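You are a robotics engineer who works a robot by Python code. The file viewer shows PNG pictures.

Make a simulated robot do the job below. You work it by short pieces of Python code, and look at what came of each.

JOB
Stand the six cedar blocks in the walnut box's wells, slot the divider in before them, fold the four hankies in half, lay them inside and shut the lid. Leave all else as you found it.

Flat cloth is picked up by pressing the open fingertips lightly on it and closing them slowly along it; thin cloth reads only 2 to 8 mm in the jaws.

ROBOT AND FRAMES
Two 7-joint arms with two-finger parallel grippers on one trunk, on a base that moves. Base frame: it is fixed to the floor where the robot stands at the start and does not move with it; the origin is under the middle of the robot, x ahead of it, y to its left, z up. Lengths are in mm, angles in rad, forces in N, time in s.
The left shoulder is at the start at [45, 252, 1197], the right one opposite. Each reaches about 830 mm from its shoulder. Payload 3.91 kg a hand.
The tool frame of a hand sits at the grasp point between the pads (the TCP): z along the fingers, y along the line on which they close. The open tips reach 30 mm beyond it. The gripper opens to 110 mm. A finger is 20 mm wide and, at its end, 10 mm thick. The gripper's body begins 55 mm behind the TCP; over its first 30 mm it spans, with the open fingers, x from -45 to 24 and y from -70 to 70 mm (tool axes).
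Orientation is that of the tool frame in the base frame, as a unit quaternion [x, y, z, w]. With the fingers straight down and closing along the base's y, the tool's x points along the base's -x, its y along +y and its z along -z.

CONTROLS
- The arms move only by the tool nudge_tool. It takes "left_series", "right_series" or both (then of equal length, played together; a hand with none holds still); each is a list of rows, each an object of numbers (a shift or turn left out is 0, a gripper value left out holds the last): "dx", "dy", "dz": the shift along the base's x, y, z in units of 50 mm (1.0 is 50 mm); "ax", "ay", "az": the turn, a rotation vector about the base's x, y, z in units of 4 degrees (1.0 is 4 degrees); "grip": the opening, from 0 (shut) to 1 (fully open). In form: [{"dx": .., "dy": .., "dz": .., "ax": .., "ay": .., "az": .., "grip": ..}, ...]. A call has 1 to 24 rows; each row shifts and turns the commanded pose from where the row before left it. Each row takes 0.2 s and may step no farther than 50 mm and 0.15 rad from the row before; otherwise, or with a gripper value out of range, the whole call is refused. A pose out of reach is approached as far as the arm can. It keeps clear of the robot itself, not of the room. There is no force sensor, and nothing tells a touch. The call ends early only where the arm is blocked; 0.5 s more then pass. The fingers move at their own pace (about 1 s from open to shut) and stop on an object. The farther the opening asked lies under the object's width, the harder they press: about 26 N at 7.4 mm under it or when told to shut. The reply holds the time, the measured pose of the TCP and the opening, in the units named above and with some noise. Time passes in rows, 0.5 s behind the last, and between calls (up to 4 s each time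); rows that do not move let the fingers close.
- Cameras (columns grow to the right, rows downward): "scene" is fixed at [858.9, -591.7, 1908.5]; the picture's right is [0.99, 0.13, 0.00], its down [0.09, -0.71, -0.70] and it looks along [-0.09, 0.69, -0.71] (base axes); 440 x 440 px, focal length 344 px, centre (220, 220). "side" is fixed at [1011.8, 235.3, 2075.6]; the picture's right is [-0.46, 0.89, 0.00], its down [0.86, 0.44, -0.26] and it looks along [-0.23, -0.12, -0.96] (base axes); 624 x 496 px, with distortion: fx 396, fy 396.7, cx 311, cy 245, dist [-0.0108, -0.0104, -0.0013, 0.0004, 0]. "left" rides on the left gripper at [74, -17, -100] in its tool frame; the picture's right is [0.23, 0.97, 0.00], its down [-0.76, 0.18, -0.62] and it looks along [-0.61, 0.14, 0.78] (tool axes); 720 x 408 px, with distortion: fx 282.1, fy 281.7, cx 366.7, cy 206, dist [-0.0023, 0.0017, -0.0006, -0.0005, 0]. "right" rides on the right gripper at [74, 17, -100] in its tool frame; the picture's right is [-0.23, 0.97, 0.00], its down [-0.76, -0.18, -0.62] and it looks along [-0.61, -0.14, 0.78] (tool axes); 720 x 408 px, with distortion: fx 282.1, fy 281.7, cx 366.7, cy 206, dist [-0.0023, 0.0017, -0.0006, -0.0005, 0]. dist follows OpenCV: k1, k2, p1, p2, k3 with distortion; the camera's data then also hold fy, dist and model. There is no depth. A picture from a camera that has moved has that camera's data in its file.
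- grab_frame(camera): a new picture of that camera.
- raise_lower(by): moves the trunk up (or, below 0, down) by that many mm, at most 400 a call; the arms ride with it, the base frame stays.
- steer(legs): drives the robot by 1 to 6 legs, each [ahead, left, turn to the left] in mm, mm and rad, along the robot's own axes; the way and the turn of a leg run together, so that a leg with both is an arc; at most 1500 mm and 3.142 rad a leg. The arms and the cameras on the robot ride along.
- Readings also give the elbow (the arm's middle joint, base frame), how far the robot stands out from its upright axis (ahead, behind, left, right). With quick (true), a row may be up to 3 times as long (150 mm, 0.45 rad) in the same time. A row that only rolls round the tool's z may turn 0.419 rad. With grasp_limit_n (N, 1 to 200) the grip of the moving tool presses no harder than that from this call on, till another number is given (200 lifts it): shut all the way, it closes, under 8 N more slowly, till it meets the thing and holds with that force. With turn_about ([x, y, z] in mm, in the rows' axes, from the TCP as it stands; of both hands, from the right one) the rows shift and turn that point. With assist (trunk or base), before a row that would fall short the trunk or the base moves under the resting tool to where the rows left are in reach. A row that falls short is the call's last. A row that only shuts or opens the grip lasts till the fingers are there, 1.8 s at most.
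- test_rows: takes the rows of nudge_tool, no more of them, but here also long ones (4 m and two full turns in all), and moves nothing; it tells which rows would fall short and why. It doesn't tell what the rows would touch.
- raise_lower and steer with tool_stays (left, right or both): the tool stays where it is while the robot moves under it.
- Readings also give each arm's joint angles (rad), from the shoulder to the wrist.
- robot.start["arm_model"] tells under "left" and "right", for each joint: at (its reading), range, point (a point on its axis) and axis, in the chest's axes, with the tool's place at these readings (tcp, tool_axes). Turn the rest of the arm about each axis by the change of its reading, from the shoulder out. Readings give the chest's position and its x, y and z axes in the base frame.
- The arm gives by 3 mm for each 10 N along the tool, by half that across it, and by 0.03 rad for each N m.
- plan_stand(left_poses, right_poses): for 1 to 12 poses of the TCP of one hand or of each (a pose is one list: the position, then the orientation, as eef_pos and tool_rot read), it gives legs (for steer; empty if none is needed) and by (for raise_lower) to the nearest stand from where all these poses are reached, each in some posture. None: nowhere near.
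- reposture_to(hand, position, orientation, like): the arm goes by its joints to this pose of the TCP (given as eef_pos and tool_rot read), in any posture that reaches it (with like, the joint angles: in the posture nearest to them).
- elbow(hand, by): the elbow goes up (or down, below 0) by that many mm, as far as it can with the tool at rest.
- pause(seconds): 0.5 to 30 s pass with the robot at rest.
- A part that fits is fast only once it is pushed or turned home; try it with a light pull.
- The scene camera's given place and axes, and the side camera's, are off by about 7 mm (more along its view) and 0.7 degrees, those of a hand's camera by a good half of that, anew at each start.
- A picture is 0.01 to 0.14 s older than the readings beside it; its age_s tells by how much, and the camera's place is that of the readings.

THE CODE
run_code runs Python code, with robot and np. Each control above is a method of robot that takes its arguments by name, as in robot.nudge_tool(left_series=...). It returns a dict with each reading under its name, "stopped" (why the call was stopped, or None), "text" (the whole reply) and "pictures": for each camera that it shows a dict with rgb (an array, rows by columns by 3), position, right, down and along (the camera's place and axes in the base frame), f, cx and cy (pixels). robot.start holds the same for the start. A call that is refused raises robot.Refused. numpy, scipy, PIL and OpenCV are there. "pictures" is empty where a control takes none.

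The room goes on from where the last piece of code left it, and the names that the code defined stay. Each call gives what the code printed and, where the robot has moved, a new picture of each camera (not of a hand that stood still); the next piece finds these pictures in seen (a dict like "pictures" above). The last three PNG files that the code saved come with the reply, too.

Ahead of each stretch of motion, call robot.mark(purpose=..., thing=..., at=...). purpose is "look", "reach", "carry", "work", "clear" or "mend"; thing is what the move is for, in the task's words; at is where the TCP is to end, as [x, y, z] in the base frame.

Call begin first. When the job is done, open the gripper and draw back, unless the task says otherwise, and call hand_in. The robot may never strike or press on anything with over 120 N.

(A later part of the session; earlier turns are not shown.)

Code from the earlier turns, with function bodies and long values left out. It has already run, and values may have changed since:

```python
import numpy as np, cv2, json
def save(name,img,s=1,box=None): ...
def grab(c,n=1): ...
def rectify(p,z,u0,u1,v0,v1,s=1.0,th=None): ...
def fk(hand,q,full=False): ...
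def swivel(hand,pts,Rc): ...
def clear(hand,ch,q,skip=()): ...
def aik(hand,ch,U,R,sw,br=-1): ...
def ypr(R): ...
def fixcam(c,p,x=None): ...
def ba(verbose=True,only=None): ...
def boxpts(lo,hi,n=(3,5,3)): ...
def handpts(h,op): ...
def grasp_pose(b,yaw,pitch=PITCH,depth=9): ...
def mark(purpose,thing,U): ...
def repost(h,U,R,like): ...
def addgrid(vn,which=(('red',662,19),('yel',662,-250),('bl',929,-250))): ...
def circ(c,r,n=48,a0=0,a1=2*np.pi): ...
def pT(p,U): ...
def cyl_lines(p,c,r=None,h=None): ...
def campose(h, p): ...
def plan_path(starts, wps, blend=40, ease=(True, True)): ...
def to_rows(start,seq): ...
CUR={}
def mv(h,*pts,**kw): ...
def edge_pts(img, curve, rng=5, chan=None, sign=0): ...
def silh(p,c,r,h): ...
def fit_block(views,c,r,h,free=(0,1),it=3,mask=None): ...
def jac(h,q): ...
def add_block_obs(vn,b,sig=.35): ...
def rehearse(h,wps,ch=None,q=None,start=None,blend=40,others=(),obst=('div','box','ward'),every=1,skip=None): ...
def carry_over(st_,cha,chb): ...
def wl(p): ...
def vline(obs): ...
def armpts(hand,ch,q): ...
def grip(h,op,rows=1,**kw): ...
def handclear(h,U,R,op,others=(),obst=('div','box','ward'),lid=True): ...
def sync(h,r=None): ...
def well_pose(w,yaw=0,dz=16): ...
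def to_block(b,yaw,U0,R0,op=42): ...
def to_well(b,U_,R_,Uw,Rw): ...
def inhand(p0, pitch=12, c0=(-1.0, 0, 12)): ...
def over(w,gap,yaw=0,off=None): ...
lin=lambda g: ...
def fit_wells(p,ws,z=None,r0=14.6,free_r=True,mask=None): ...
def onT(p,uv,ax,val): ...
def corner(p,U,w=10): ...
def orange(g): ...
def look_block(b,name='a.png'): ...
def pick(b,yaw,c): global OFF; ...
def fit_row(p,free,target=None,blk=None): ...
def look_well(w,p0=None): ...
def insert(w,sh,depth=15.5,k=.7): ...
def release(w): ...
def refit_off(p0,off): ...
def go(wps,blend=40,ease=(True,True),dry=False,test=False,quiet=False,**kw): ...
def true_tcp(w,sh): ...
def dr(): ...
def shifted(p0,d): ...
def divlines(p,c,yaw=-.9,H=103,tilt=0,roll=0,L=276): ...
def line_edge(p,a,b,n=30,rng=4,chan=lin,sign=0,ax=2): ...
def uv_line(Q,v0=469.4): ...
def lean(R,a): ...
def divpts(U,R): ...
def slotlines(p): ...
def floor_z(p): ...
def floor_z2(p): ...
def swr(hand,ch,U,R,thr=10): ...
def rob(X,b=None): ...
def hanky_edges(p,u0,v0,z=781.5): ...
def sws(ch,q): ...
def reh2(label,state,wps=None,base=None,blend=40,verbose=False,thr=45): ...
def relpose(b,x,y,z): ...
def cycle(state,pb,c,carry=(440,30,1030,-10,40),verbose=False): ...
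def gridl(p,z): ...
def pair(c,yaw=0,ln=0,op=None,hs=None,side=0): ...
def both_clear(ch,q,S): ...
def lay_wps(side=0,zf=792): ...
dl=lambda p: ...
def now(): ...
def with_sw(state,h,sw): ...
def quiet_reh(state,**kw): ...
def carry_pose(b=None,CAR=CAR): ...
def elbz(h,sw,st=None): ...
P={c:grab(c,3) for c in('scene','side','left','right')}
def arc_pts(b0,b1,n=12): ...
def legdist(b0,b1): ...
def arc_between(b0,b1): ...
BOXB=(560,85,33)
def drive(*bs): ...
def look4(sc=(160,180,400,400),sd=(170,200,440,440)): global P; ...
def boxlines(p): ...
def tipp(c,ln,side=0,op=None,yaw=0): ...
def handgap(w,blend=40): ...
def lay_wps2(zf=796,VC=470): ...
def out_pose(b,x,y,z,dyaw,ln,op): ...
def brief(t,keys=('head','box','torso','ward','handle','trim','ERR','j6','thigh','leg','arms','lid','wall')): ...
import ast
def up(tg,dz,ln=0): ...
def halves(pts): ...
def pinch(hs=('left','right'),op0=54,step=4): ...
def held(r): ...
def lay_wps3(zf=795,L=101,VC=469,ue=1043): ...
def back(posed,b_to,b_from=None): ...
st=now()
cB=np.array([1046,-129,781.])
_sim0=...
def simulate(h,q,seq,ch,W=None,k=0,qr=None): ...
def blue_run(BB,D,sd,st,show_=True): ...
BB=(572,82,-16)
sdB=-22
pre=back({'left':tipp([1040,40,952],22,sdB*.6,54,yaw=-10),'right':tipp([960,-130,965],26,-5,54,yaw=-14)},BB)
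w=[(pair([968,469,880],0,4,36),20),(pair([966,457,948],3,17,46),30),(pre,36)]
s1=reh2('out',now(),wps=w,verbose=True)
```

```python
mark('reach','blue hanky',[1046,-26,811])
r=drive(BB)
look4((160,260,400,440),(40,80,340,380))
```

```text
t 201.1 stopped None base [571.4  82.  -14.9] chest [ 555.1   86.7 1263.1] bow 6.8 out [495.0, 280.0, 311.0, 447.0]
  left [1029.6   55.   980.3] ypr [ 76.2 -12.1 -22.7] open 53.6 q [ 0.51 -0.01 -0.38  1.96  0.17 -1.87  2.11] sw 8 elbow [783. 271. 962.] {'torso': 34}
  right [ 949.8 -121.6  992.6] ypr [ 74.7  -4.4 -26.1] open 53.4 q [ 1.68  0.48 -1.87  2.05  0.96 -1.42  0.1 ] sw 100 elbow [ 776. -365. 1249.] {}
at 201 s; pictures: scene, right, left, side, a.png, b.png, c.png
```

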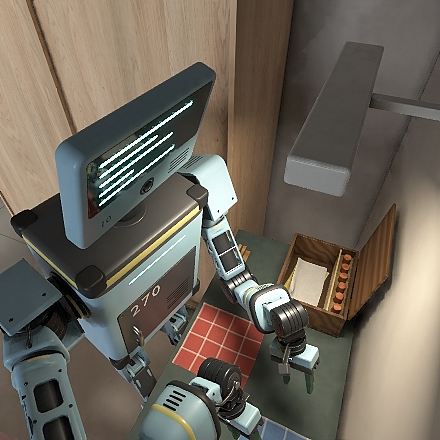

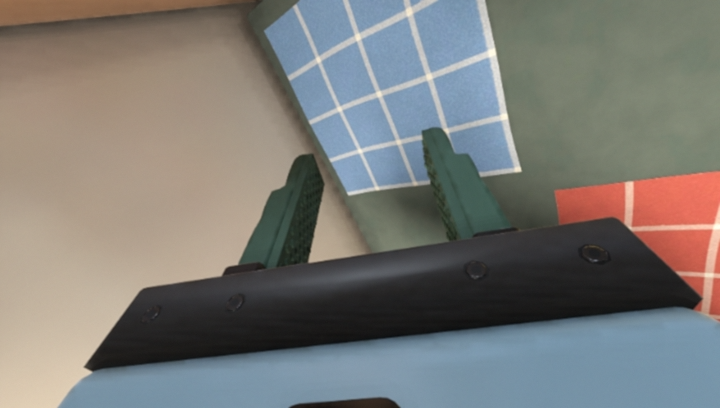

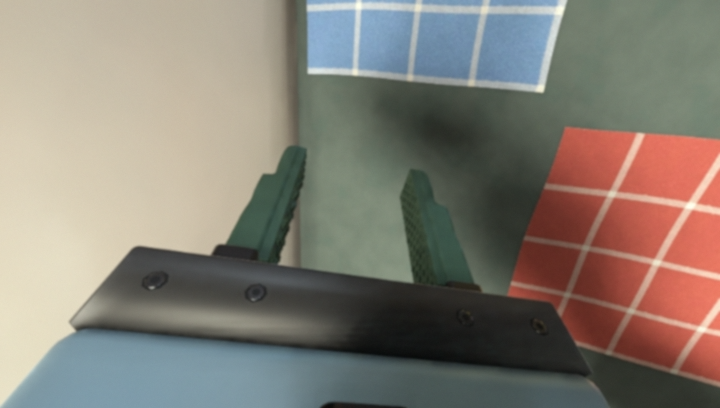

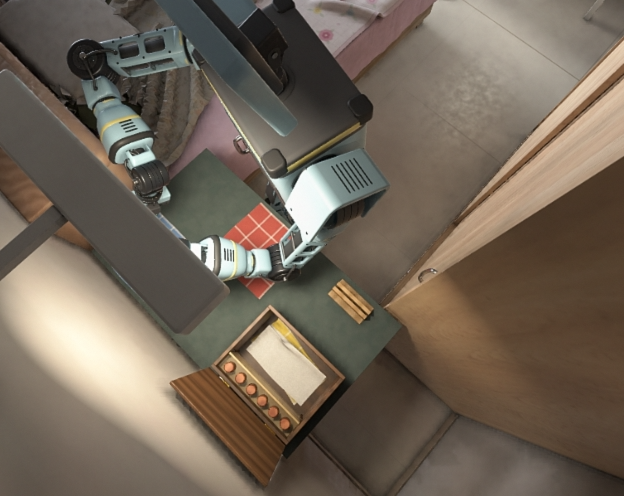

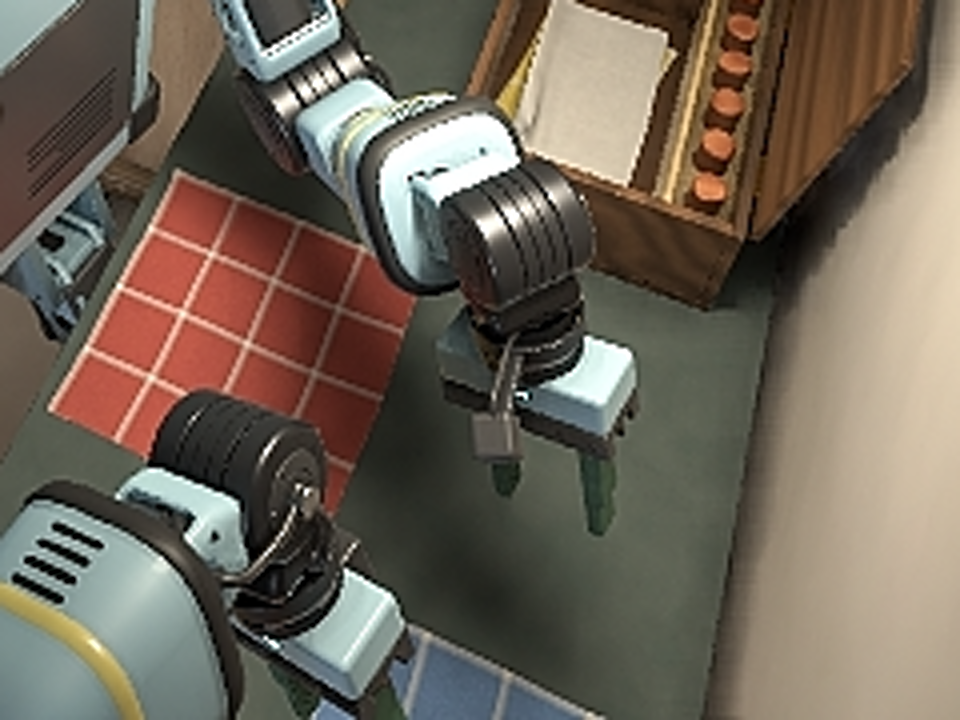

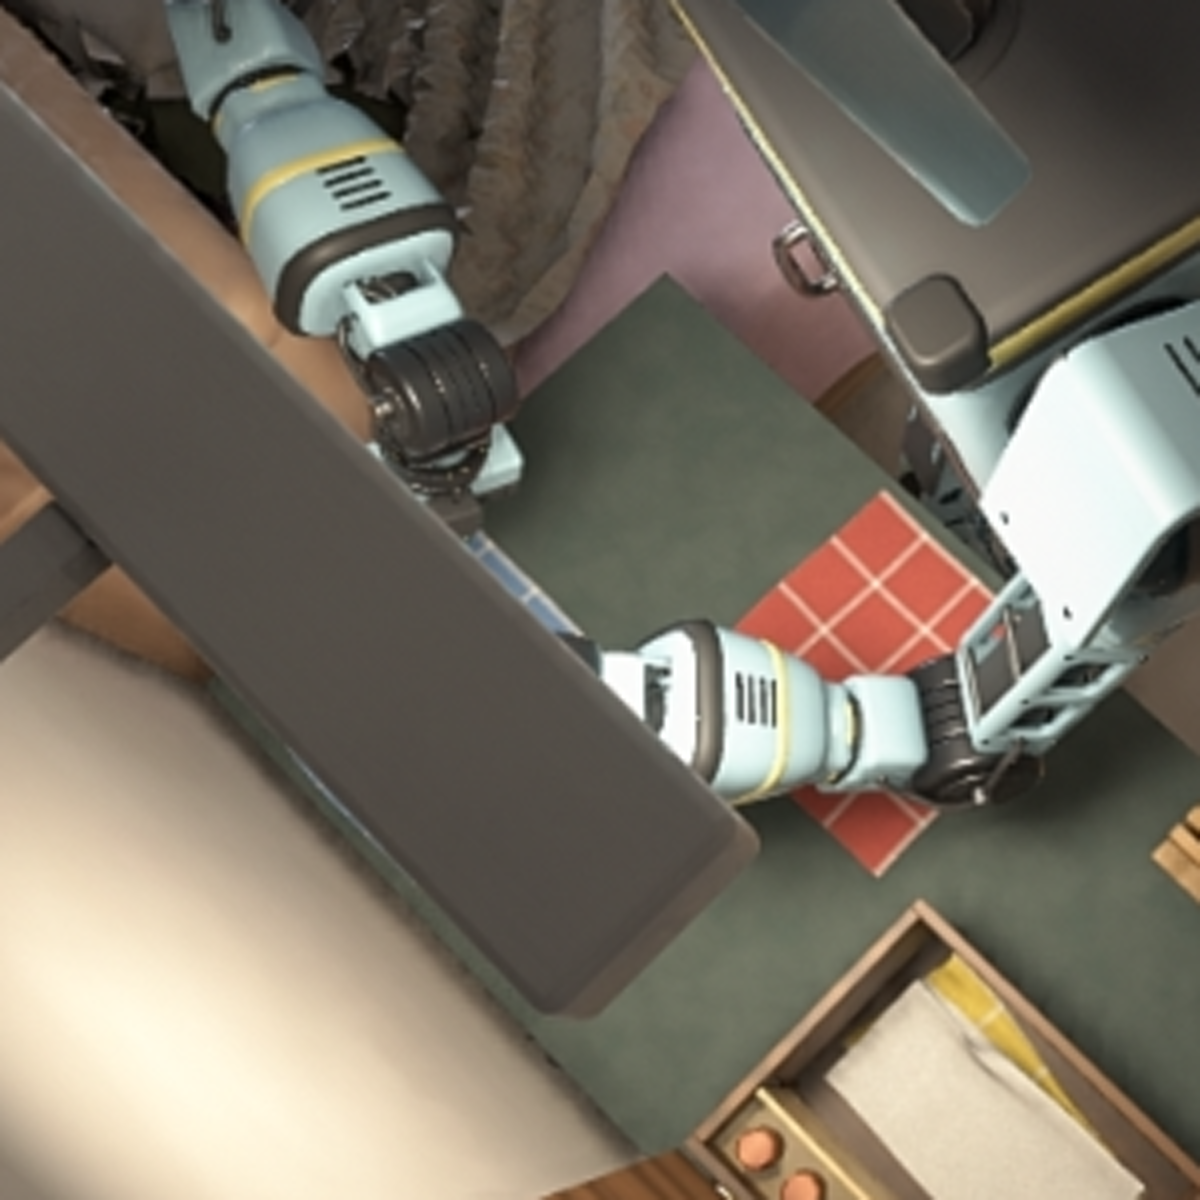

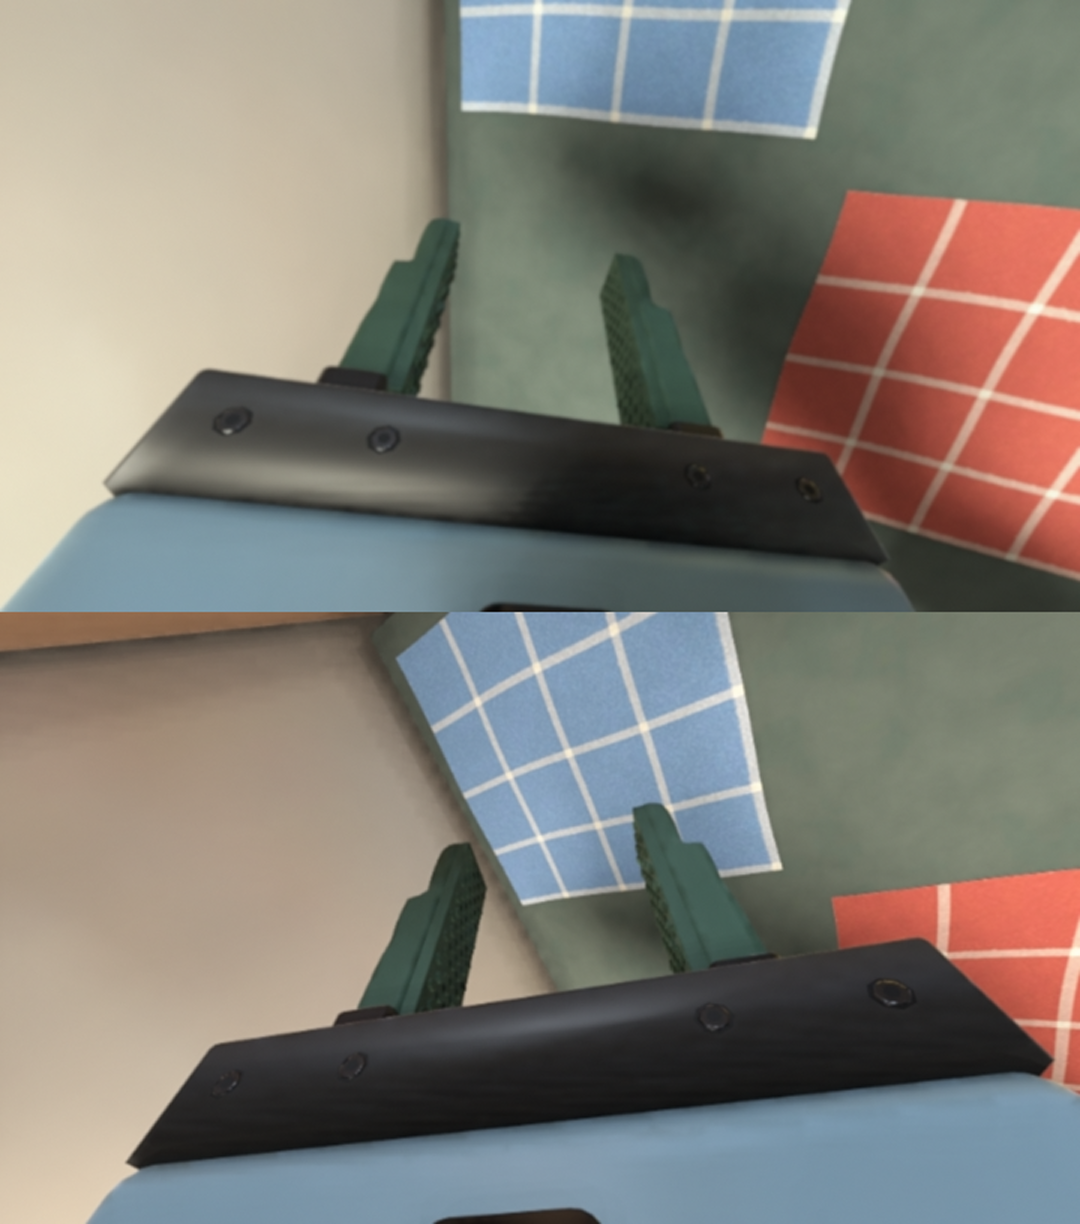

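```python
pl=fixcam('left',P['left']);pr=fixcam('right',P['right'])
for z in(779,781.5,784):
    print(z,'L',[onT(pl,uv,2,z).round(1)[:2] for uv in((307.5,74),(544,92.5))],'R',[onT(pr,uv,2,z).round(1)[:2] for uv in((348,195.5),(521.5,171.5),(264,31.5))])
st=now()
w1=[({'left':tipp([1047,-30,845],4,sdB,54)},30),({'left':tipp([1047,-36,796],0,sdB,54)},18),({'left':tipp([1047,-36,781.5],0,sdB,54)},7)]
s3=reh2('reach',st,wps=w1,blend=[30,5,0],verbose=True);print(handgap(w1));go(w1,blend=[30,5,0],test=True)
```

```text
779 L [array([1167.1,   -7.2]), array([923.6,  -4.2])] R [array([1169.5,   -4.9]), array([924.8,  -1.7]), array([1165.7, -246.8])]
781.5 L [array([1165.7,   -7.1]), array([924.2,  -4.2])] R [array([1167.1,   -6.2]), array([924.4,  -3.1]), array([1163.3, -246.1])]
784 L [array([1164.3,   -7. ]), array([924.7,  -4.1])] R [array([1164.7,   -7.6]), array([924. ,  -4.4]), array([1160.9, -245.4])]
      [1032.   49.  969.] {'l': 6, 'r': 99} {'l.torso': 31, 'l.j6': 38}
      [1035.   33.  947.] {'l': 6, 'r': 99} {'l.torso': 29}
      [1038.   18.  925.] {'l': 8, 'r': 99} {'l.torso': 31}
      [1041.    2.  903.] {'l': 10, 'r': 99} {'l.torso': 32}
      [1044.  -11.  882.] {'l': 10, 'r': 99} {'l.torso': 29}
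      [1045.  -19.  862.] {'l': 11, 'r': 99} {'l.torso': 29}
      [1046.  -22.  845.] {'l': 13, 'r': 99} {'l.torso': 30}
      [1047.  -24.  829.] {'l': 15, 'r': 99} {'l.torso': 31}
      [1047.  -25.  819.] {'l': 15, 'r': 99} {'l.torso': 30}
      [1047.  -25.  812.] {'l': 15, 'r': 99} {'l.torso': 29}
      [1047.  -25.  809.] {'l': 14, 'r': 99} {'l.torso': 29}
  reach    n11 {'l': 14, 'r': 99} mid [999. -72. 902.] {'l.torso': 29, 'l.j6': 38}
[64, 59, 62, 64, 65, 64, 68, 72, 75, 77, 78]
11 rows: every row is in reach
at 201 s; pictures: scene, side
```

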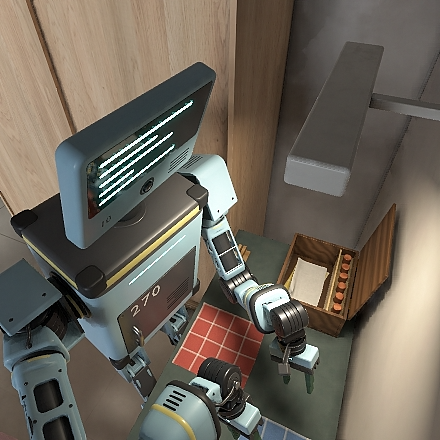

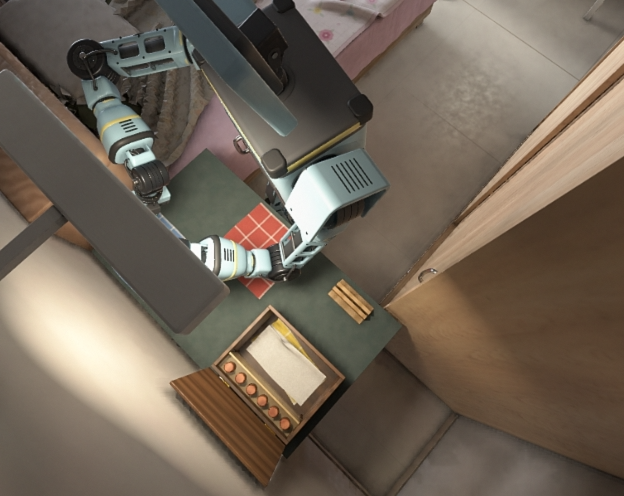

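```python
w1=[({'left':tipp([1045,-28,845],4,sdB,54)},30),({'left':tipp([1045,-34,796],0,sdB,54)},18),({'left':tipp([1045,-34,781.5],0,sdB,54)},7)]
r=go(w1,blend=[30,5,0])
look4((160,260,400,440),(40,80,340,380))
```

```text
t 203.8 stopped None base [571.4  82.  -15. ] chest [ 554.8   87.1 1263.3] bow 6.8 out [538.0, 280.0, 316.0, 447.0]
  left [1044.4  -24.9  811.9] ypr [ 89.8 -22.   -0.2] open 53.7 q [ 0.57 -0.19 -0.26  1.2   0.27 -1.48  2.14] sw -3 elbow [784. 211. 981.] {'torso': 5}
   err left [ 0.21 -1.72  3.72] [-0.14 -0.16 -0.13] rows 11
at 204 s; pictures: scene, left, side, a.png, b.png, c.png
```

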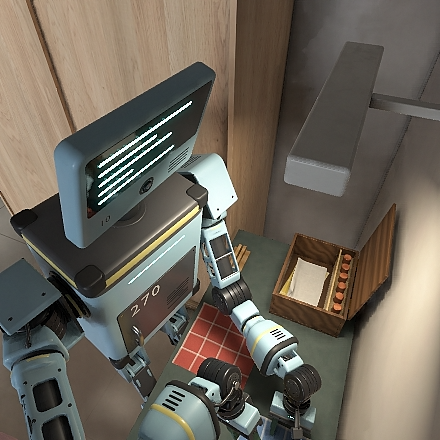

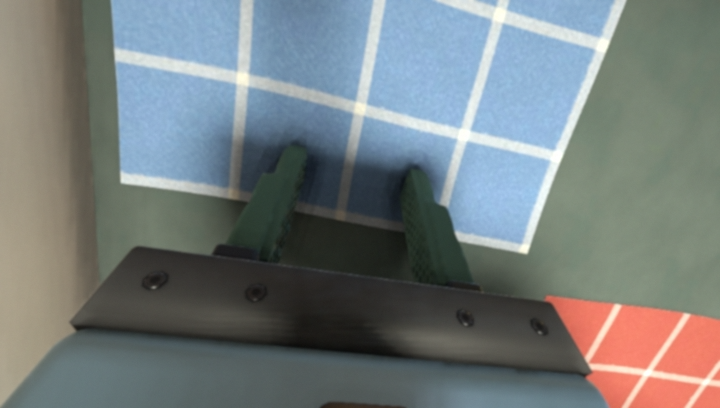

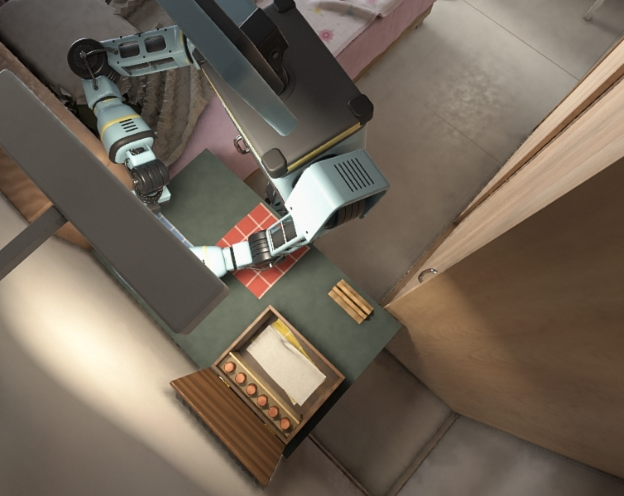

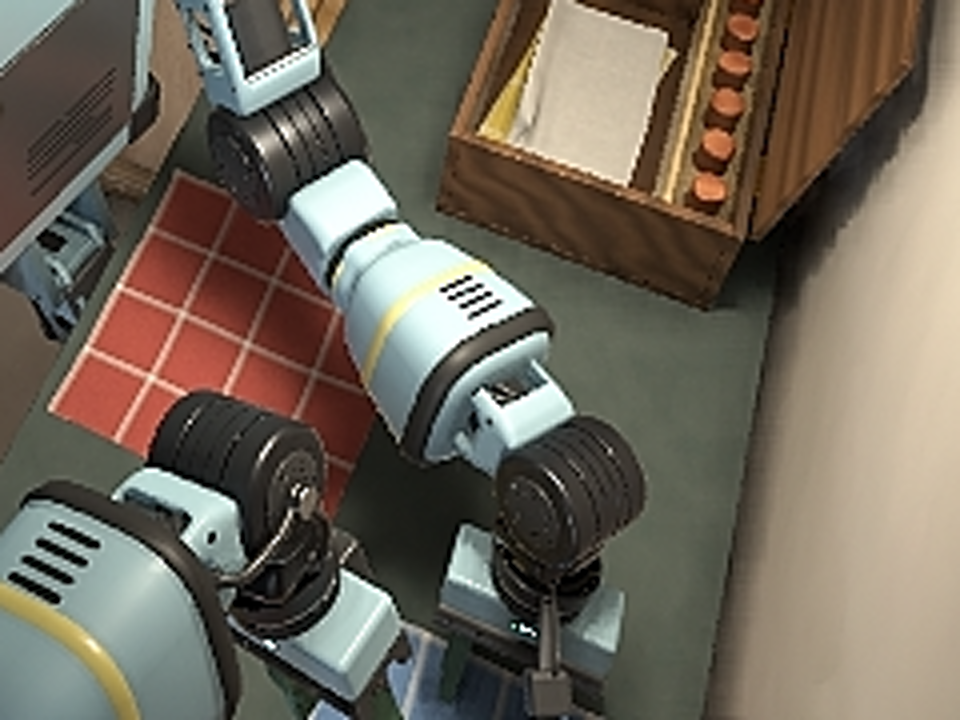

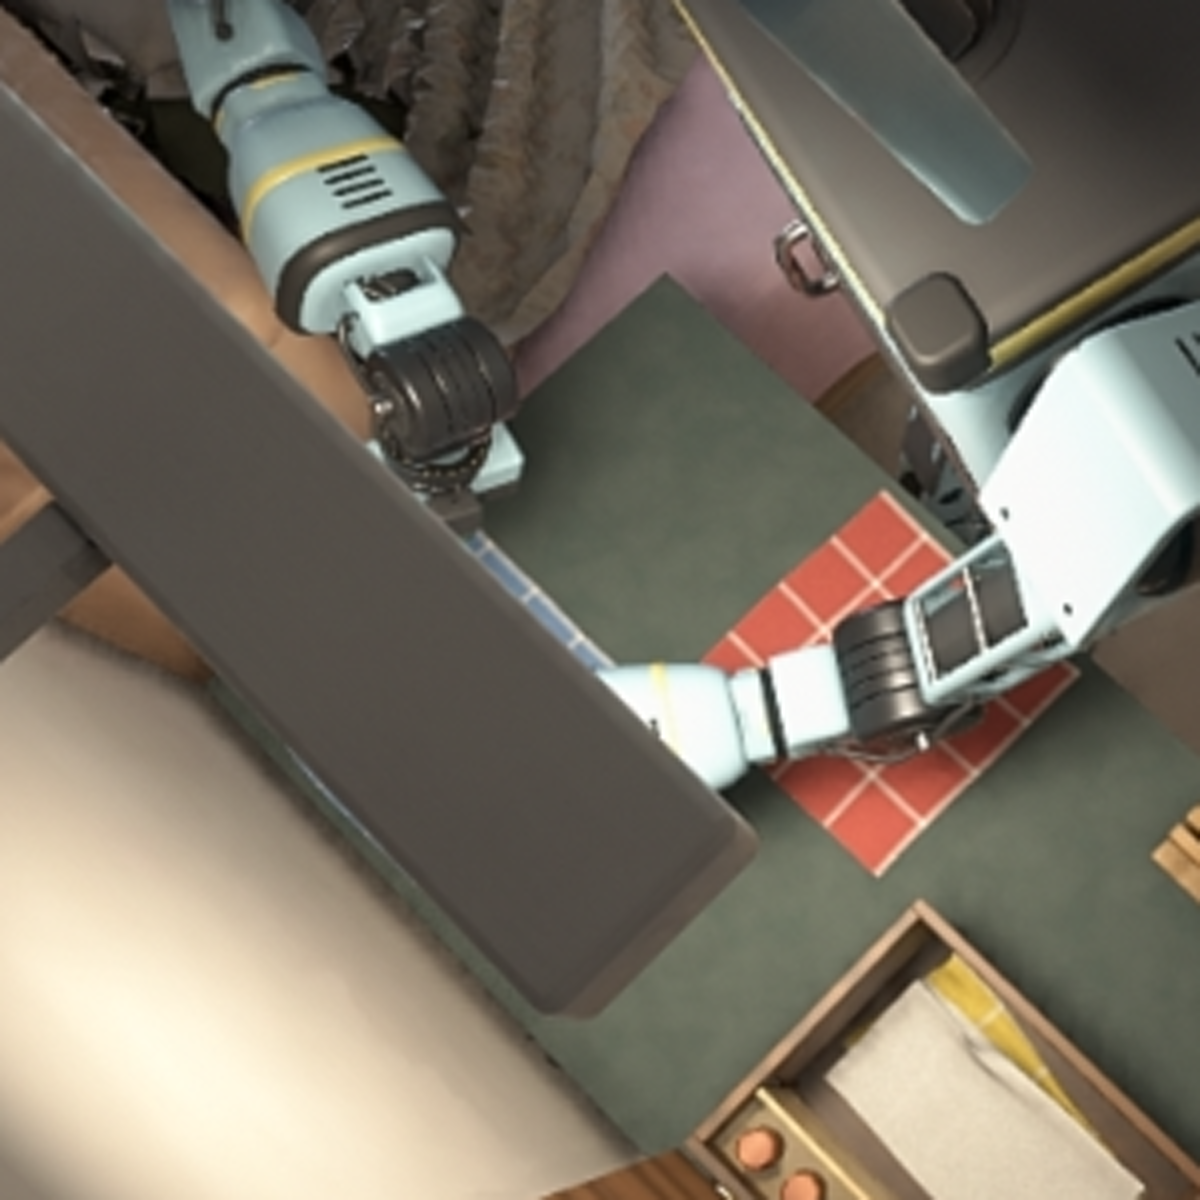

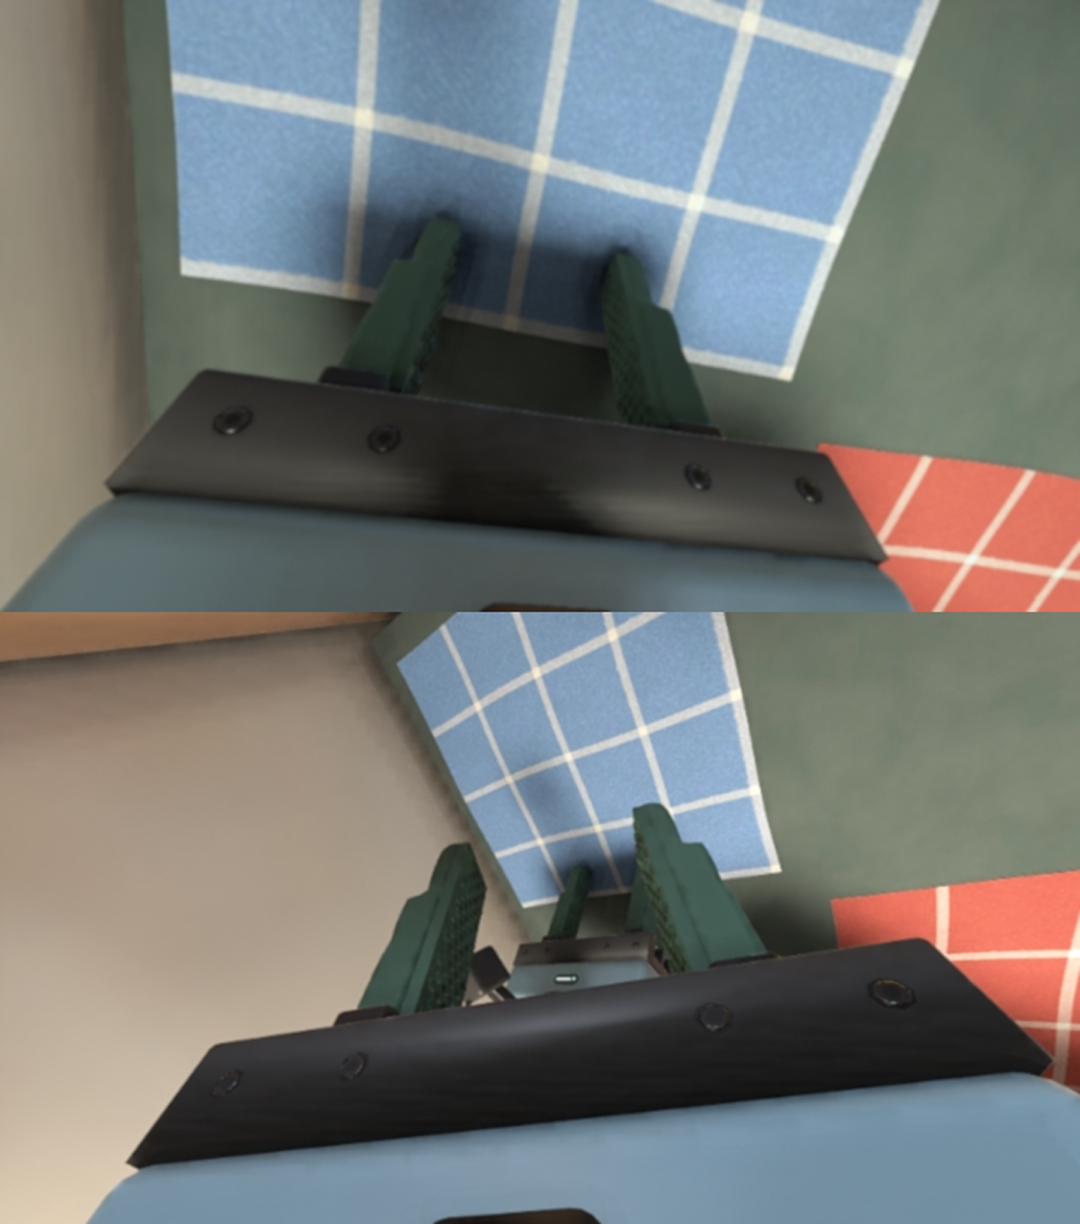

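```python
simulate=_sim0
U,R,_=CUR['left'];tp=U+R@[0,0,30];print(tp)
D=172
w=[({'left':tipp([tp[0]-1,tp[1]+D*.5,tp[2]-1.9],0,sdB*.5,54),'right':tipp([1000,-105,915],16,-2,54,yaw=-7)},20),({'left':tipp([tp[0]-2,tp[1]+D,tp[2]-4.6],0,0,54),'right':tipp([1040,tp[1]+D-184,820],2,0,54)},20)]
s3b=reh2('drag',now(),wps=w,verbose=True);print(handgap(w))
s3c=reh2('down',s3b,wps=[({'right':tipp([1040,tp[1]+D-184,777],0,0,54)},10)])
go(w,test=True)
```

```text
[1045.26  -35.79  785.25]
      [1045.  -15.  813.] {'l': -2, 'r': 99} {'l.torso': 7}
      [1045.    5.  813.] {'l': -1, 'r': 99} {'l.torso': 11}
      [1045.   24.  813.] {'l': 0, 'r': 99} {'l.torso': 15, 'r.head': 39}
      [1044.   43.  813.] {'l': 1, 'r': 99} {'l.torso': 20, 'r.head': 29}
      [1044.   61.  813.] {'l': 3, 'r': 98} {'l.torso': 25, 'r.head': 21}
      [1044.   77.  812.] {'l': 4, 'r': 98} {'l.torso': 30, 'r.head': 16}
      [1044.   90.  812.] {'l': 5, 'r': 97} {'l.torso': 33, 'r.head': 16}
      [1044.  103.  812.] {'l': 6, 'r': 97} {'l.torso': 36, 'r.head': 21}
      [1044.  116.  811.] {'l': 7, 'r': 96} {'l.torso': 40, 'r.head': 29}
      [1043.  130.  811.] {'l': 9, 'r': 95} {'l.box': 40, 'l.torso': 43, 'r.head': 36}
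      [1043.  136.  811.] {'l': 9, 'r': 95} {'l.box': 37, 'r.head': 42}
  drag     n11 {'l': 9, 'r': 95} mid [1041.   44.  830.] {'l.box': 37, 'l.torso': 7, 'r.head': 16}
[74, 71, 71, 73, 69, 59, 50, 45, 42, 42, 43]
  down     n6 {'l': 9, 'r': 93} mid [1042.   44.  809.] {'l.box': 37, 'r.head': 43, 'r.torso': 42}
11 rows: every row is in reach
at 204 s; pictures: scene, side
```

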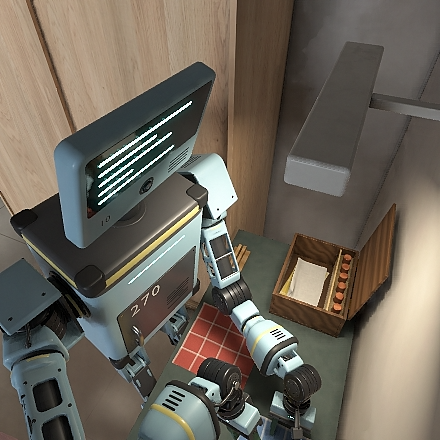

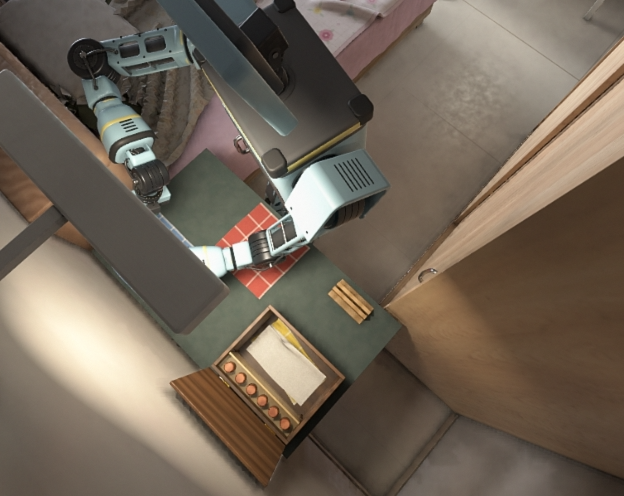

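```python
D=188
w=[({'left':tipp([tp[0]-1,tp[1]+D*.62,tp[2]-2.3],0,sdB*.38,54),'right':tipp([1008,-70,945],17,0,54,yaw=-6)},20),({'left':tipp([tp[0]-2,tp[1]+D,tp[2]-4.6],0,0,54),'right':tipp([1040,tp[1]+D-184,820],2,0,54)},22)]
s3b,t=quiet_reh(now(),wps=w);print(t);g=handgap(w);print(g)
d=ast.literal_eval(t[t.rfind('{'):])
if d.get('r.head',99)>22 and min(g)>25:
    mark('work','blue hanky',w[-1][0]['left'][0])
    r=go(w)
    look4((160,260,400,440),(40,80,340,380))
```

```text
n13 {'l': 10, 'r': 94} mid [1041.   60.  830.] {'l.box': 27, 'l.torso': 6, 'r.head': 35}
[74, 71, 69, 68, 69, 69, 69, 63, 50, 42, 41, 42, 43]
t 207.5 stopped None base [571.4  82.  -15. ] chest [ 555.1   86.1 1262.9] bow 6.9 out [540.0, 280.0, 326.0, 314.0]
  left [1043.6  148.1  810.9] ypr [90.2 -0.4 -0.1] open 53.6 q [ 0.47  0.07 -0.27  1.49  0.17 -1.8   2.11] sw 10 elbow [780. 299. 956.] {'box': 29, 'torso': 49}
  right [1041.5  -31.7  850.1] ypr [89.6 -0.  -2.1] open 53.4 q [ 1.39  0.02 -1.81  1.05  1.39 -1.18 -0.72] sw 94 elbow [ 820. -220. 1154.] {'head': 47, 'torso': 48}
   err left [ 2.12 -4.26  0.64] [-0.32 -0.   -0.05] rows 13
   err right [1.07 0.84 0.26] [-0.02 -0.05 -0.22] rows 13
at 208 s; pictures: scene, right, left, side, a.png, b.png, c.png
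```

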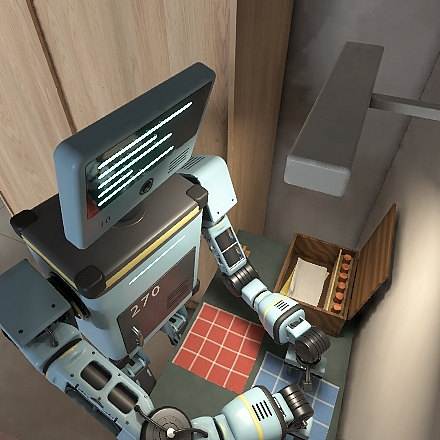

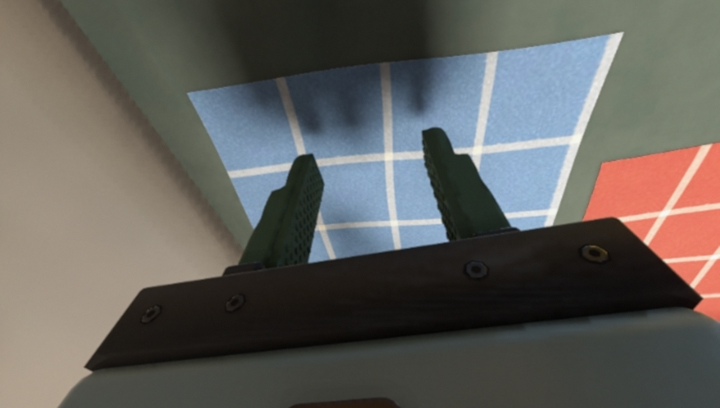

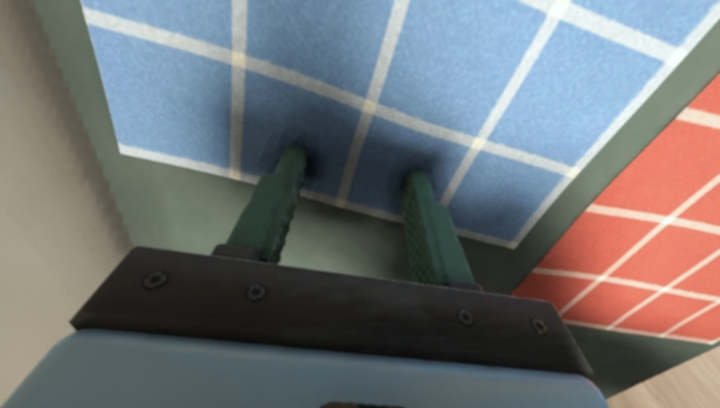

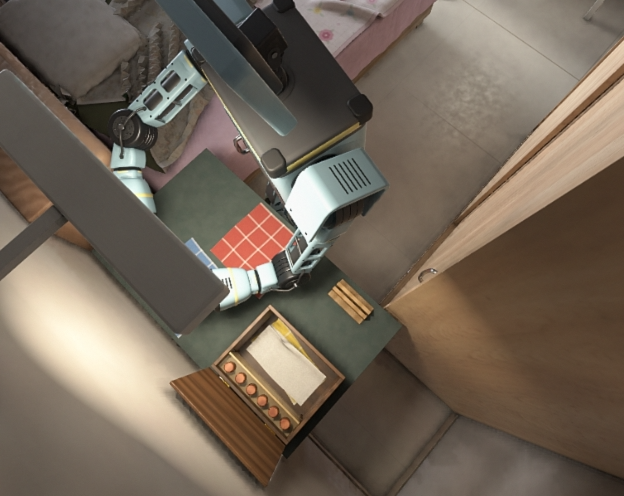

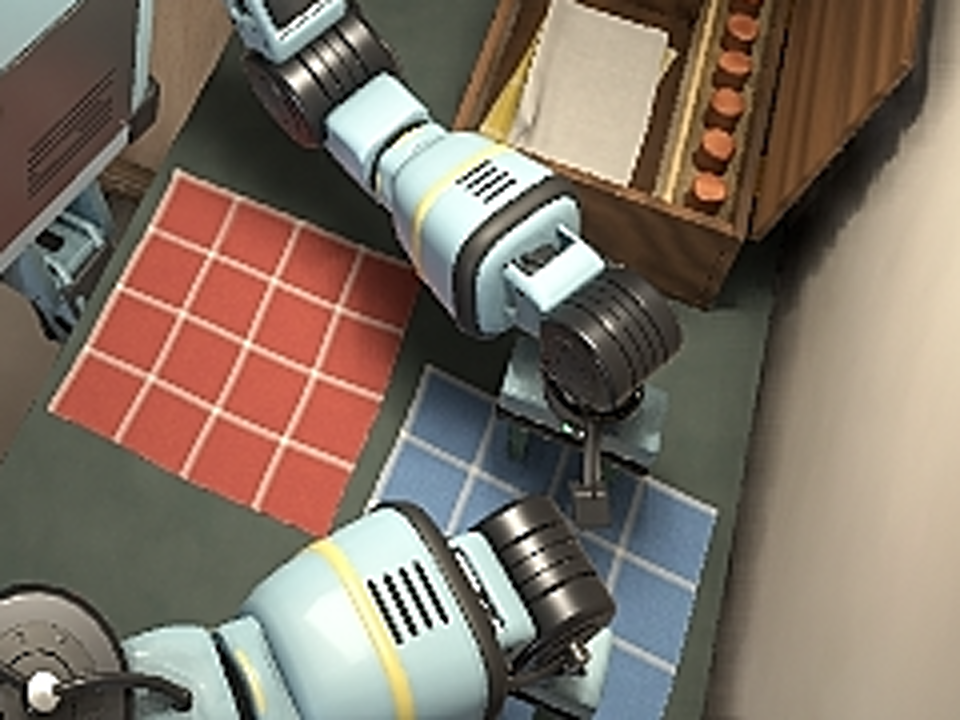

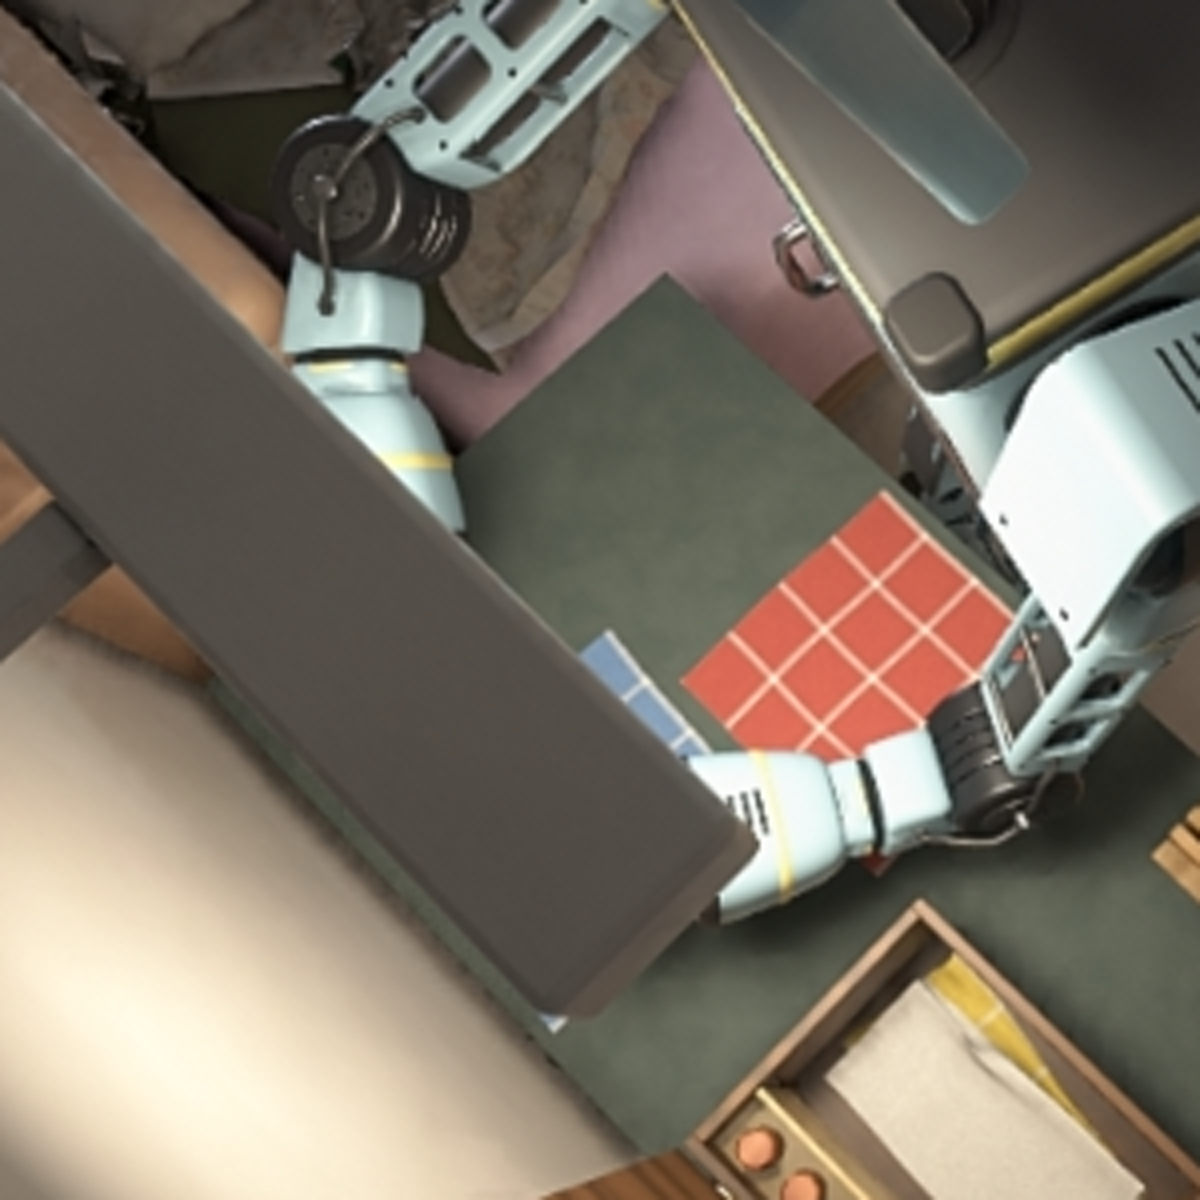

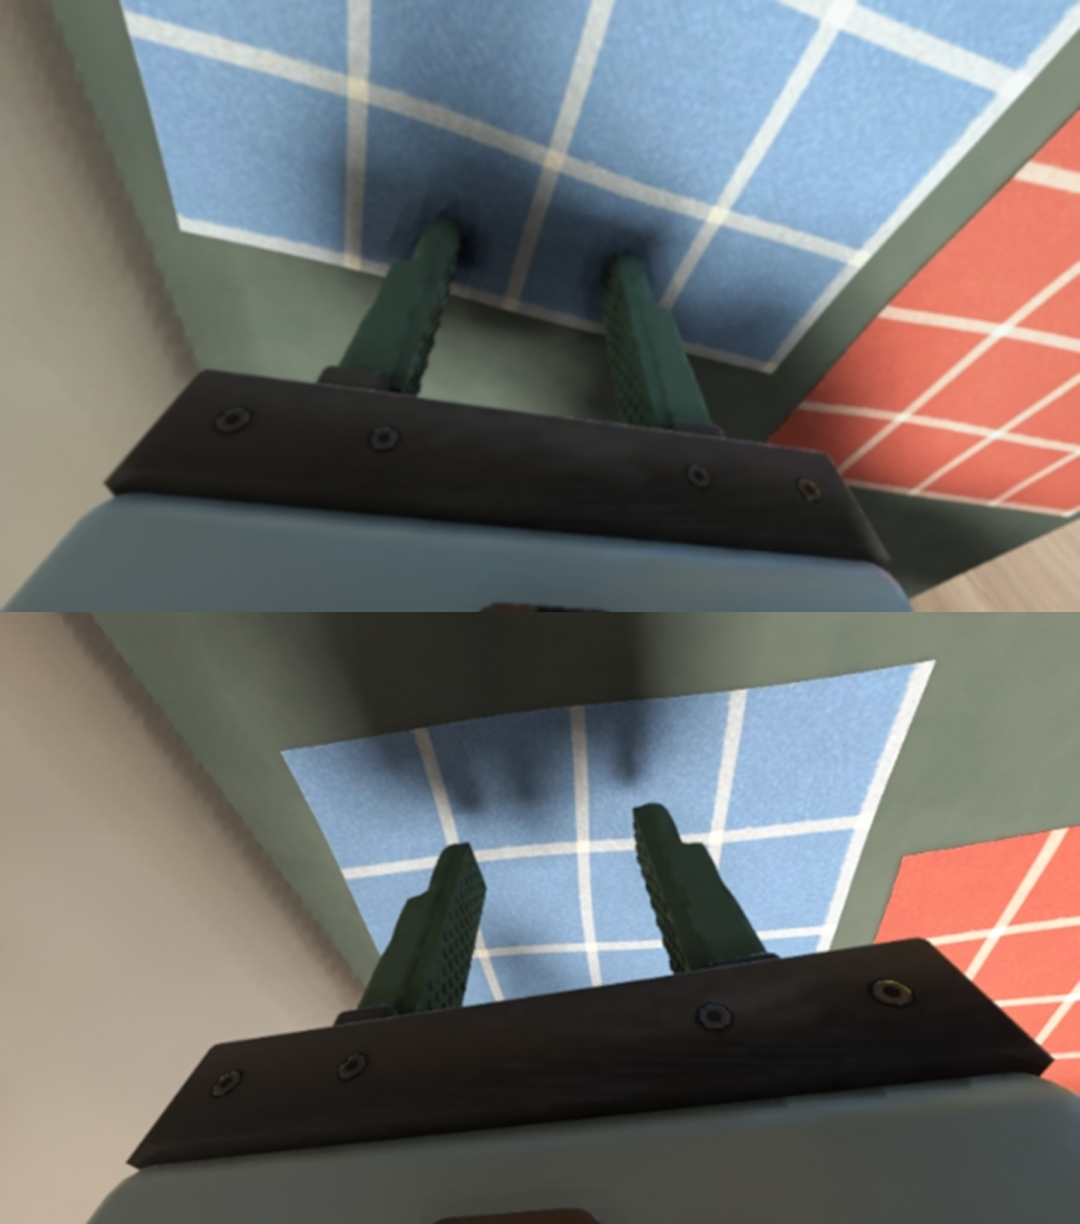

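```python
pl=fixcam('left',P['left']);pr=fixcam('right',P['right'])
for z in(779,781.5,784):
    L_=[onT(pl,uv,2,z) for uv in((119,153),(514,249))];R_=[onT(pr,uv,2,z) for uv in((187,93),(624,32))]
    print(z,'L',[x.round(1)[:2] for x in L_],np.linalg.norm(L_[0]-L_[1]).round(1),((L_[0]+L_[1])/2).round(1),'R',[x.round(1)[:2] for x in R_],np.linalg.norm(R_[0]-R_[1]).round(1),((R_[0]+R_[1])/2).round(1))
print(CUR['left'][0],CUR['right'][0])
```

```text
779 L [array([1169.4,  163.6]), array([925.6, 185.6])] 244.8 [1047.5  174.6  779. ] R [array([1144.4,  -74.1]), array([906.3, -52.1])] 239.1 [1025.3  -63.1  779. ]
781.5 L [array([1167.3,  161.8]), array([928. , 183.4])] 240.2 [1047.7  172.6  781.5] R [array([1142.5,  -74.5]), array([908. , -52.9])] 235.6 [1025.3  -63.7  781.5]
784 L [array([1165.2,  160. ]), array([930.5, 181.2])] 235.7 [1047.9  170.6  784. ] R [array([1140.7,  -74.9]), array([909.7, -53.6])] 232.0 [1025.2  -64.2  784. ]
[1045.38  147.95  811.29] [1040.03  -30.95  850.24]
at 208 s; pictures: none, as the robot has not moved
```

```python
w=[({'right':tipp([1028,-35.3,792],0,0,54,yaw=-4.5)},16),({'right':tipp([1028,-35.3,775.5],0,0,54,yaw=-4.5)},7)]
reh2('down',now(),wps=w,blend=[6,0]);print(handgap(w))
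r=go(w,blend=[6,0]);sync('left')
look4((160,260,400,440),(40,80,340,380))
```

```text
down     n6 {'l': 10, 'r': 92} mid [1037.   56.  808.] {'l.box': 30, 'r.torso': 43}
[39, 42, 43, 44, 44, 44]
t 208.9 stopped None base [571.4  82.  -15. ] chest [ 552.2   85.4 1263.5] bow 6.7 out [531.0, 280.0, 326.0, 312.0]
  right [1028.   -35.5  810.8] ypr [85.8 -0.2 -0. ] open 53.3 q [ 1.3  -0.   -1.82  0.96  1.38 -1.16 -0.71] sw 92 elbow [ 812. -213. 1128.] {'torso': 43}
   err right [-0.02  1.54  5.57] [-0.02  0.    0.24] rows 6
at 209 s; pictures: scene, right, side, a.png, b.png, c.png
```

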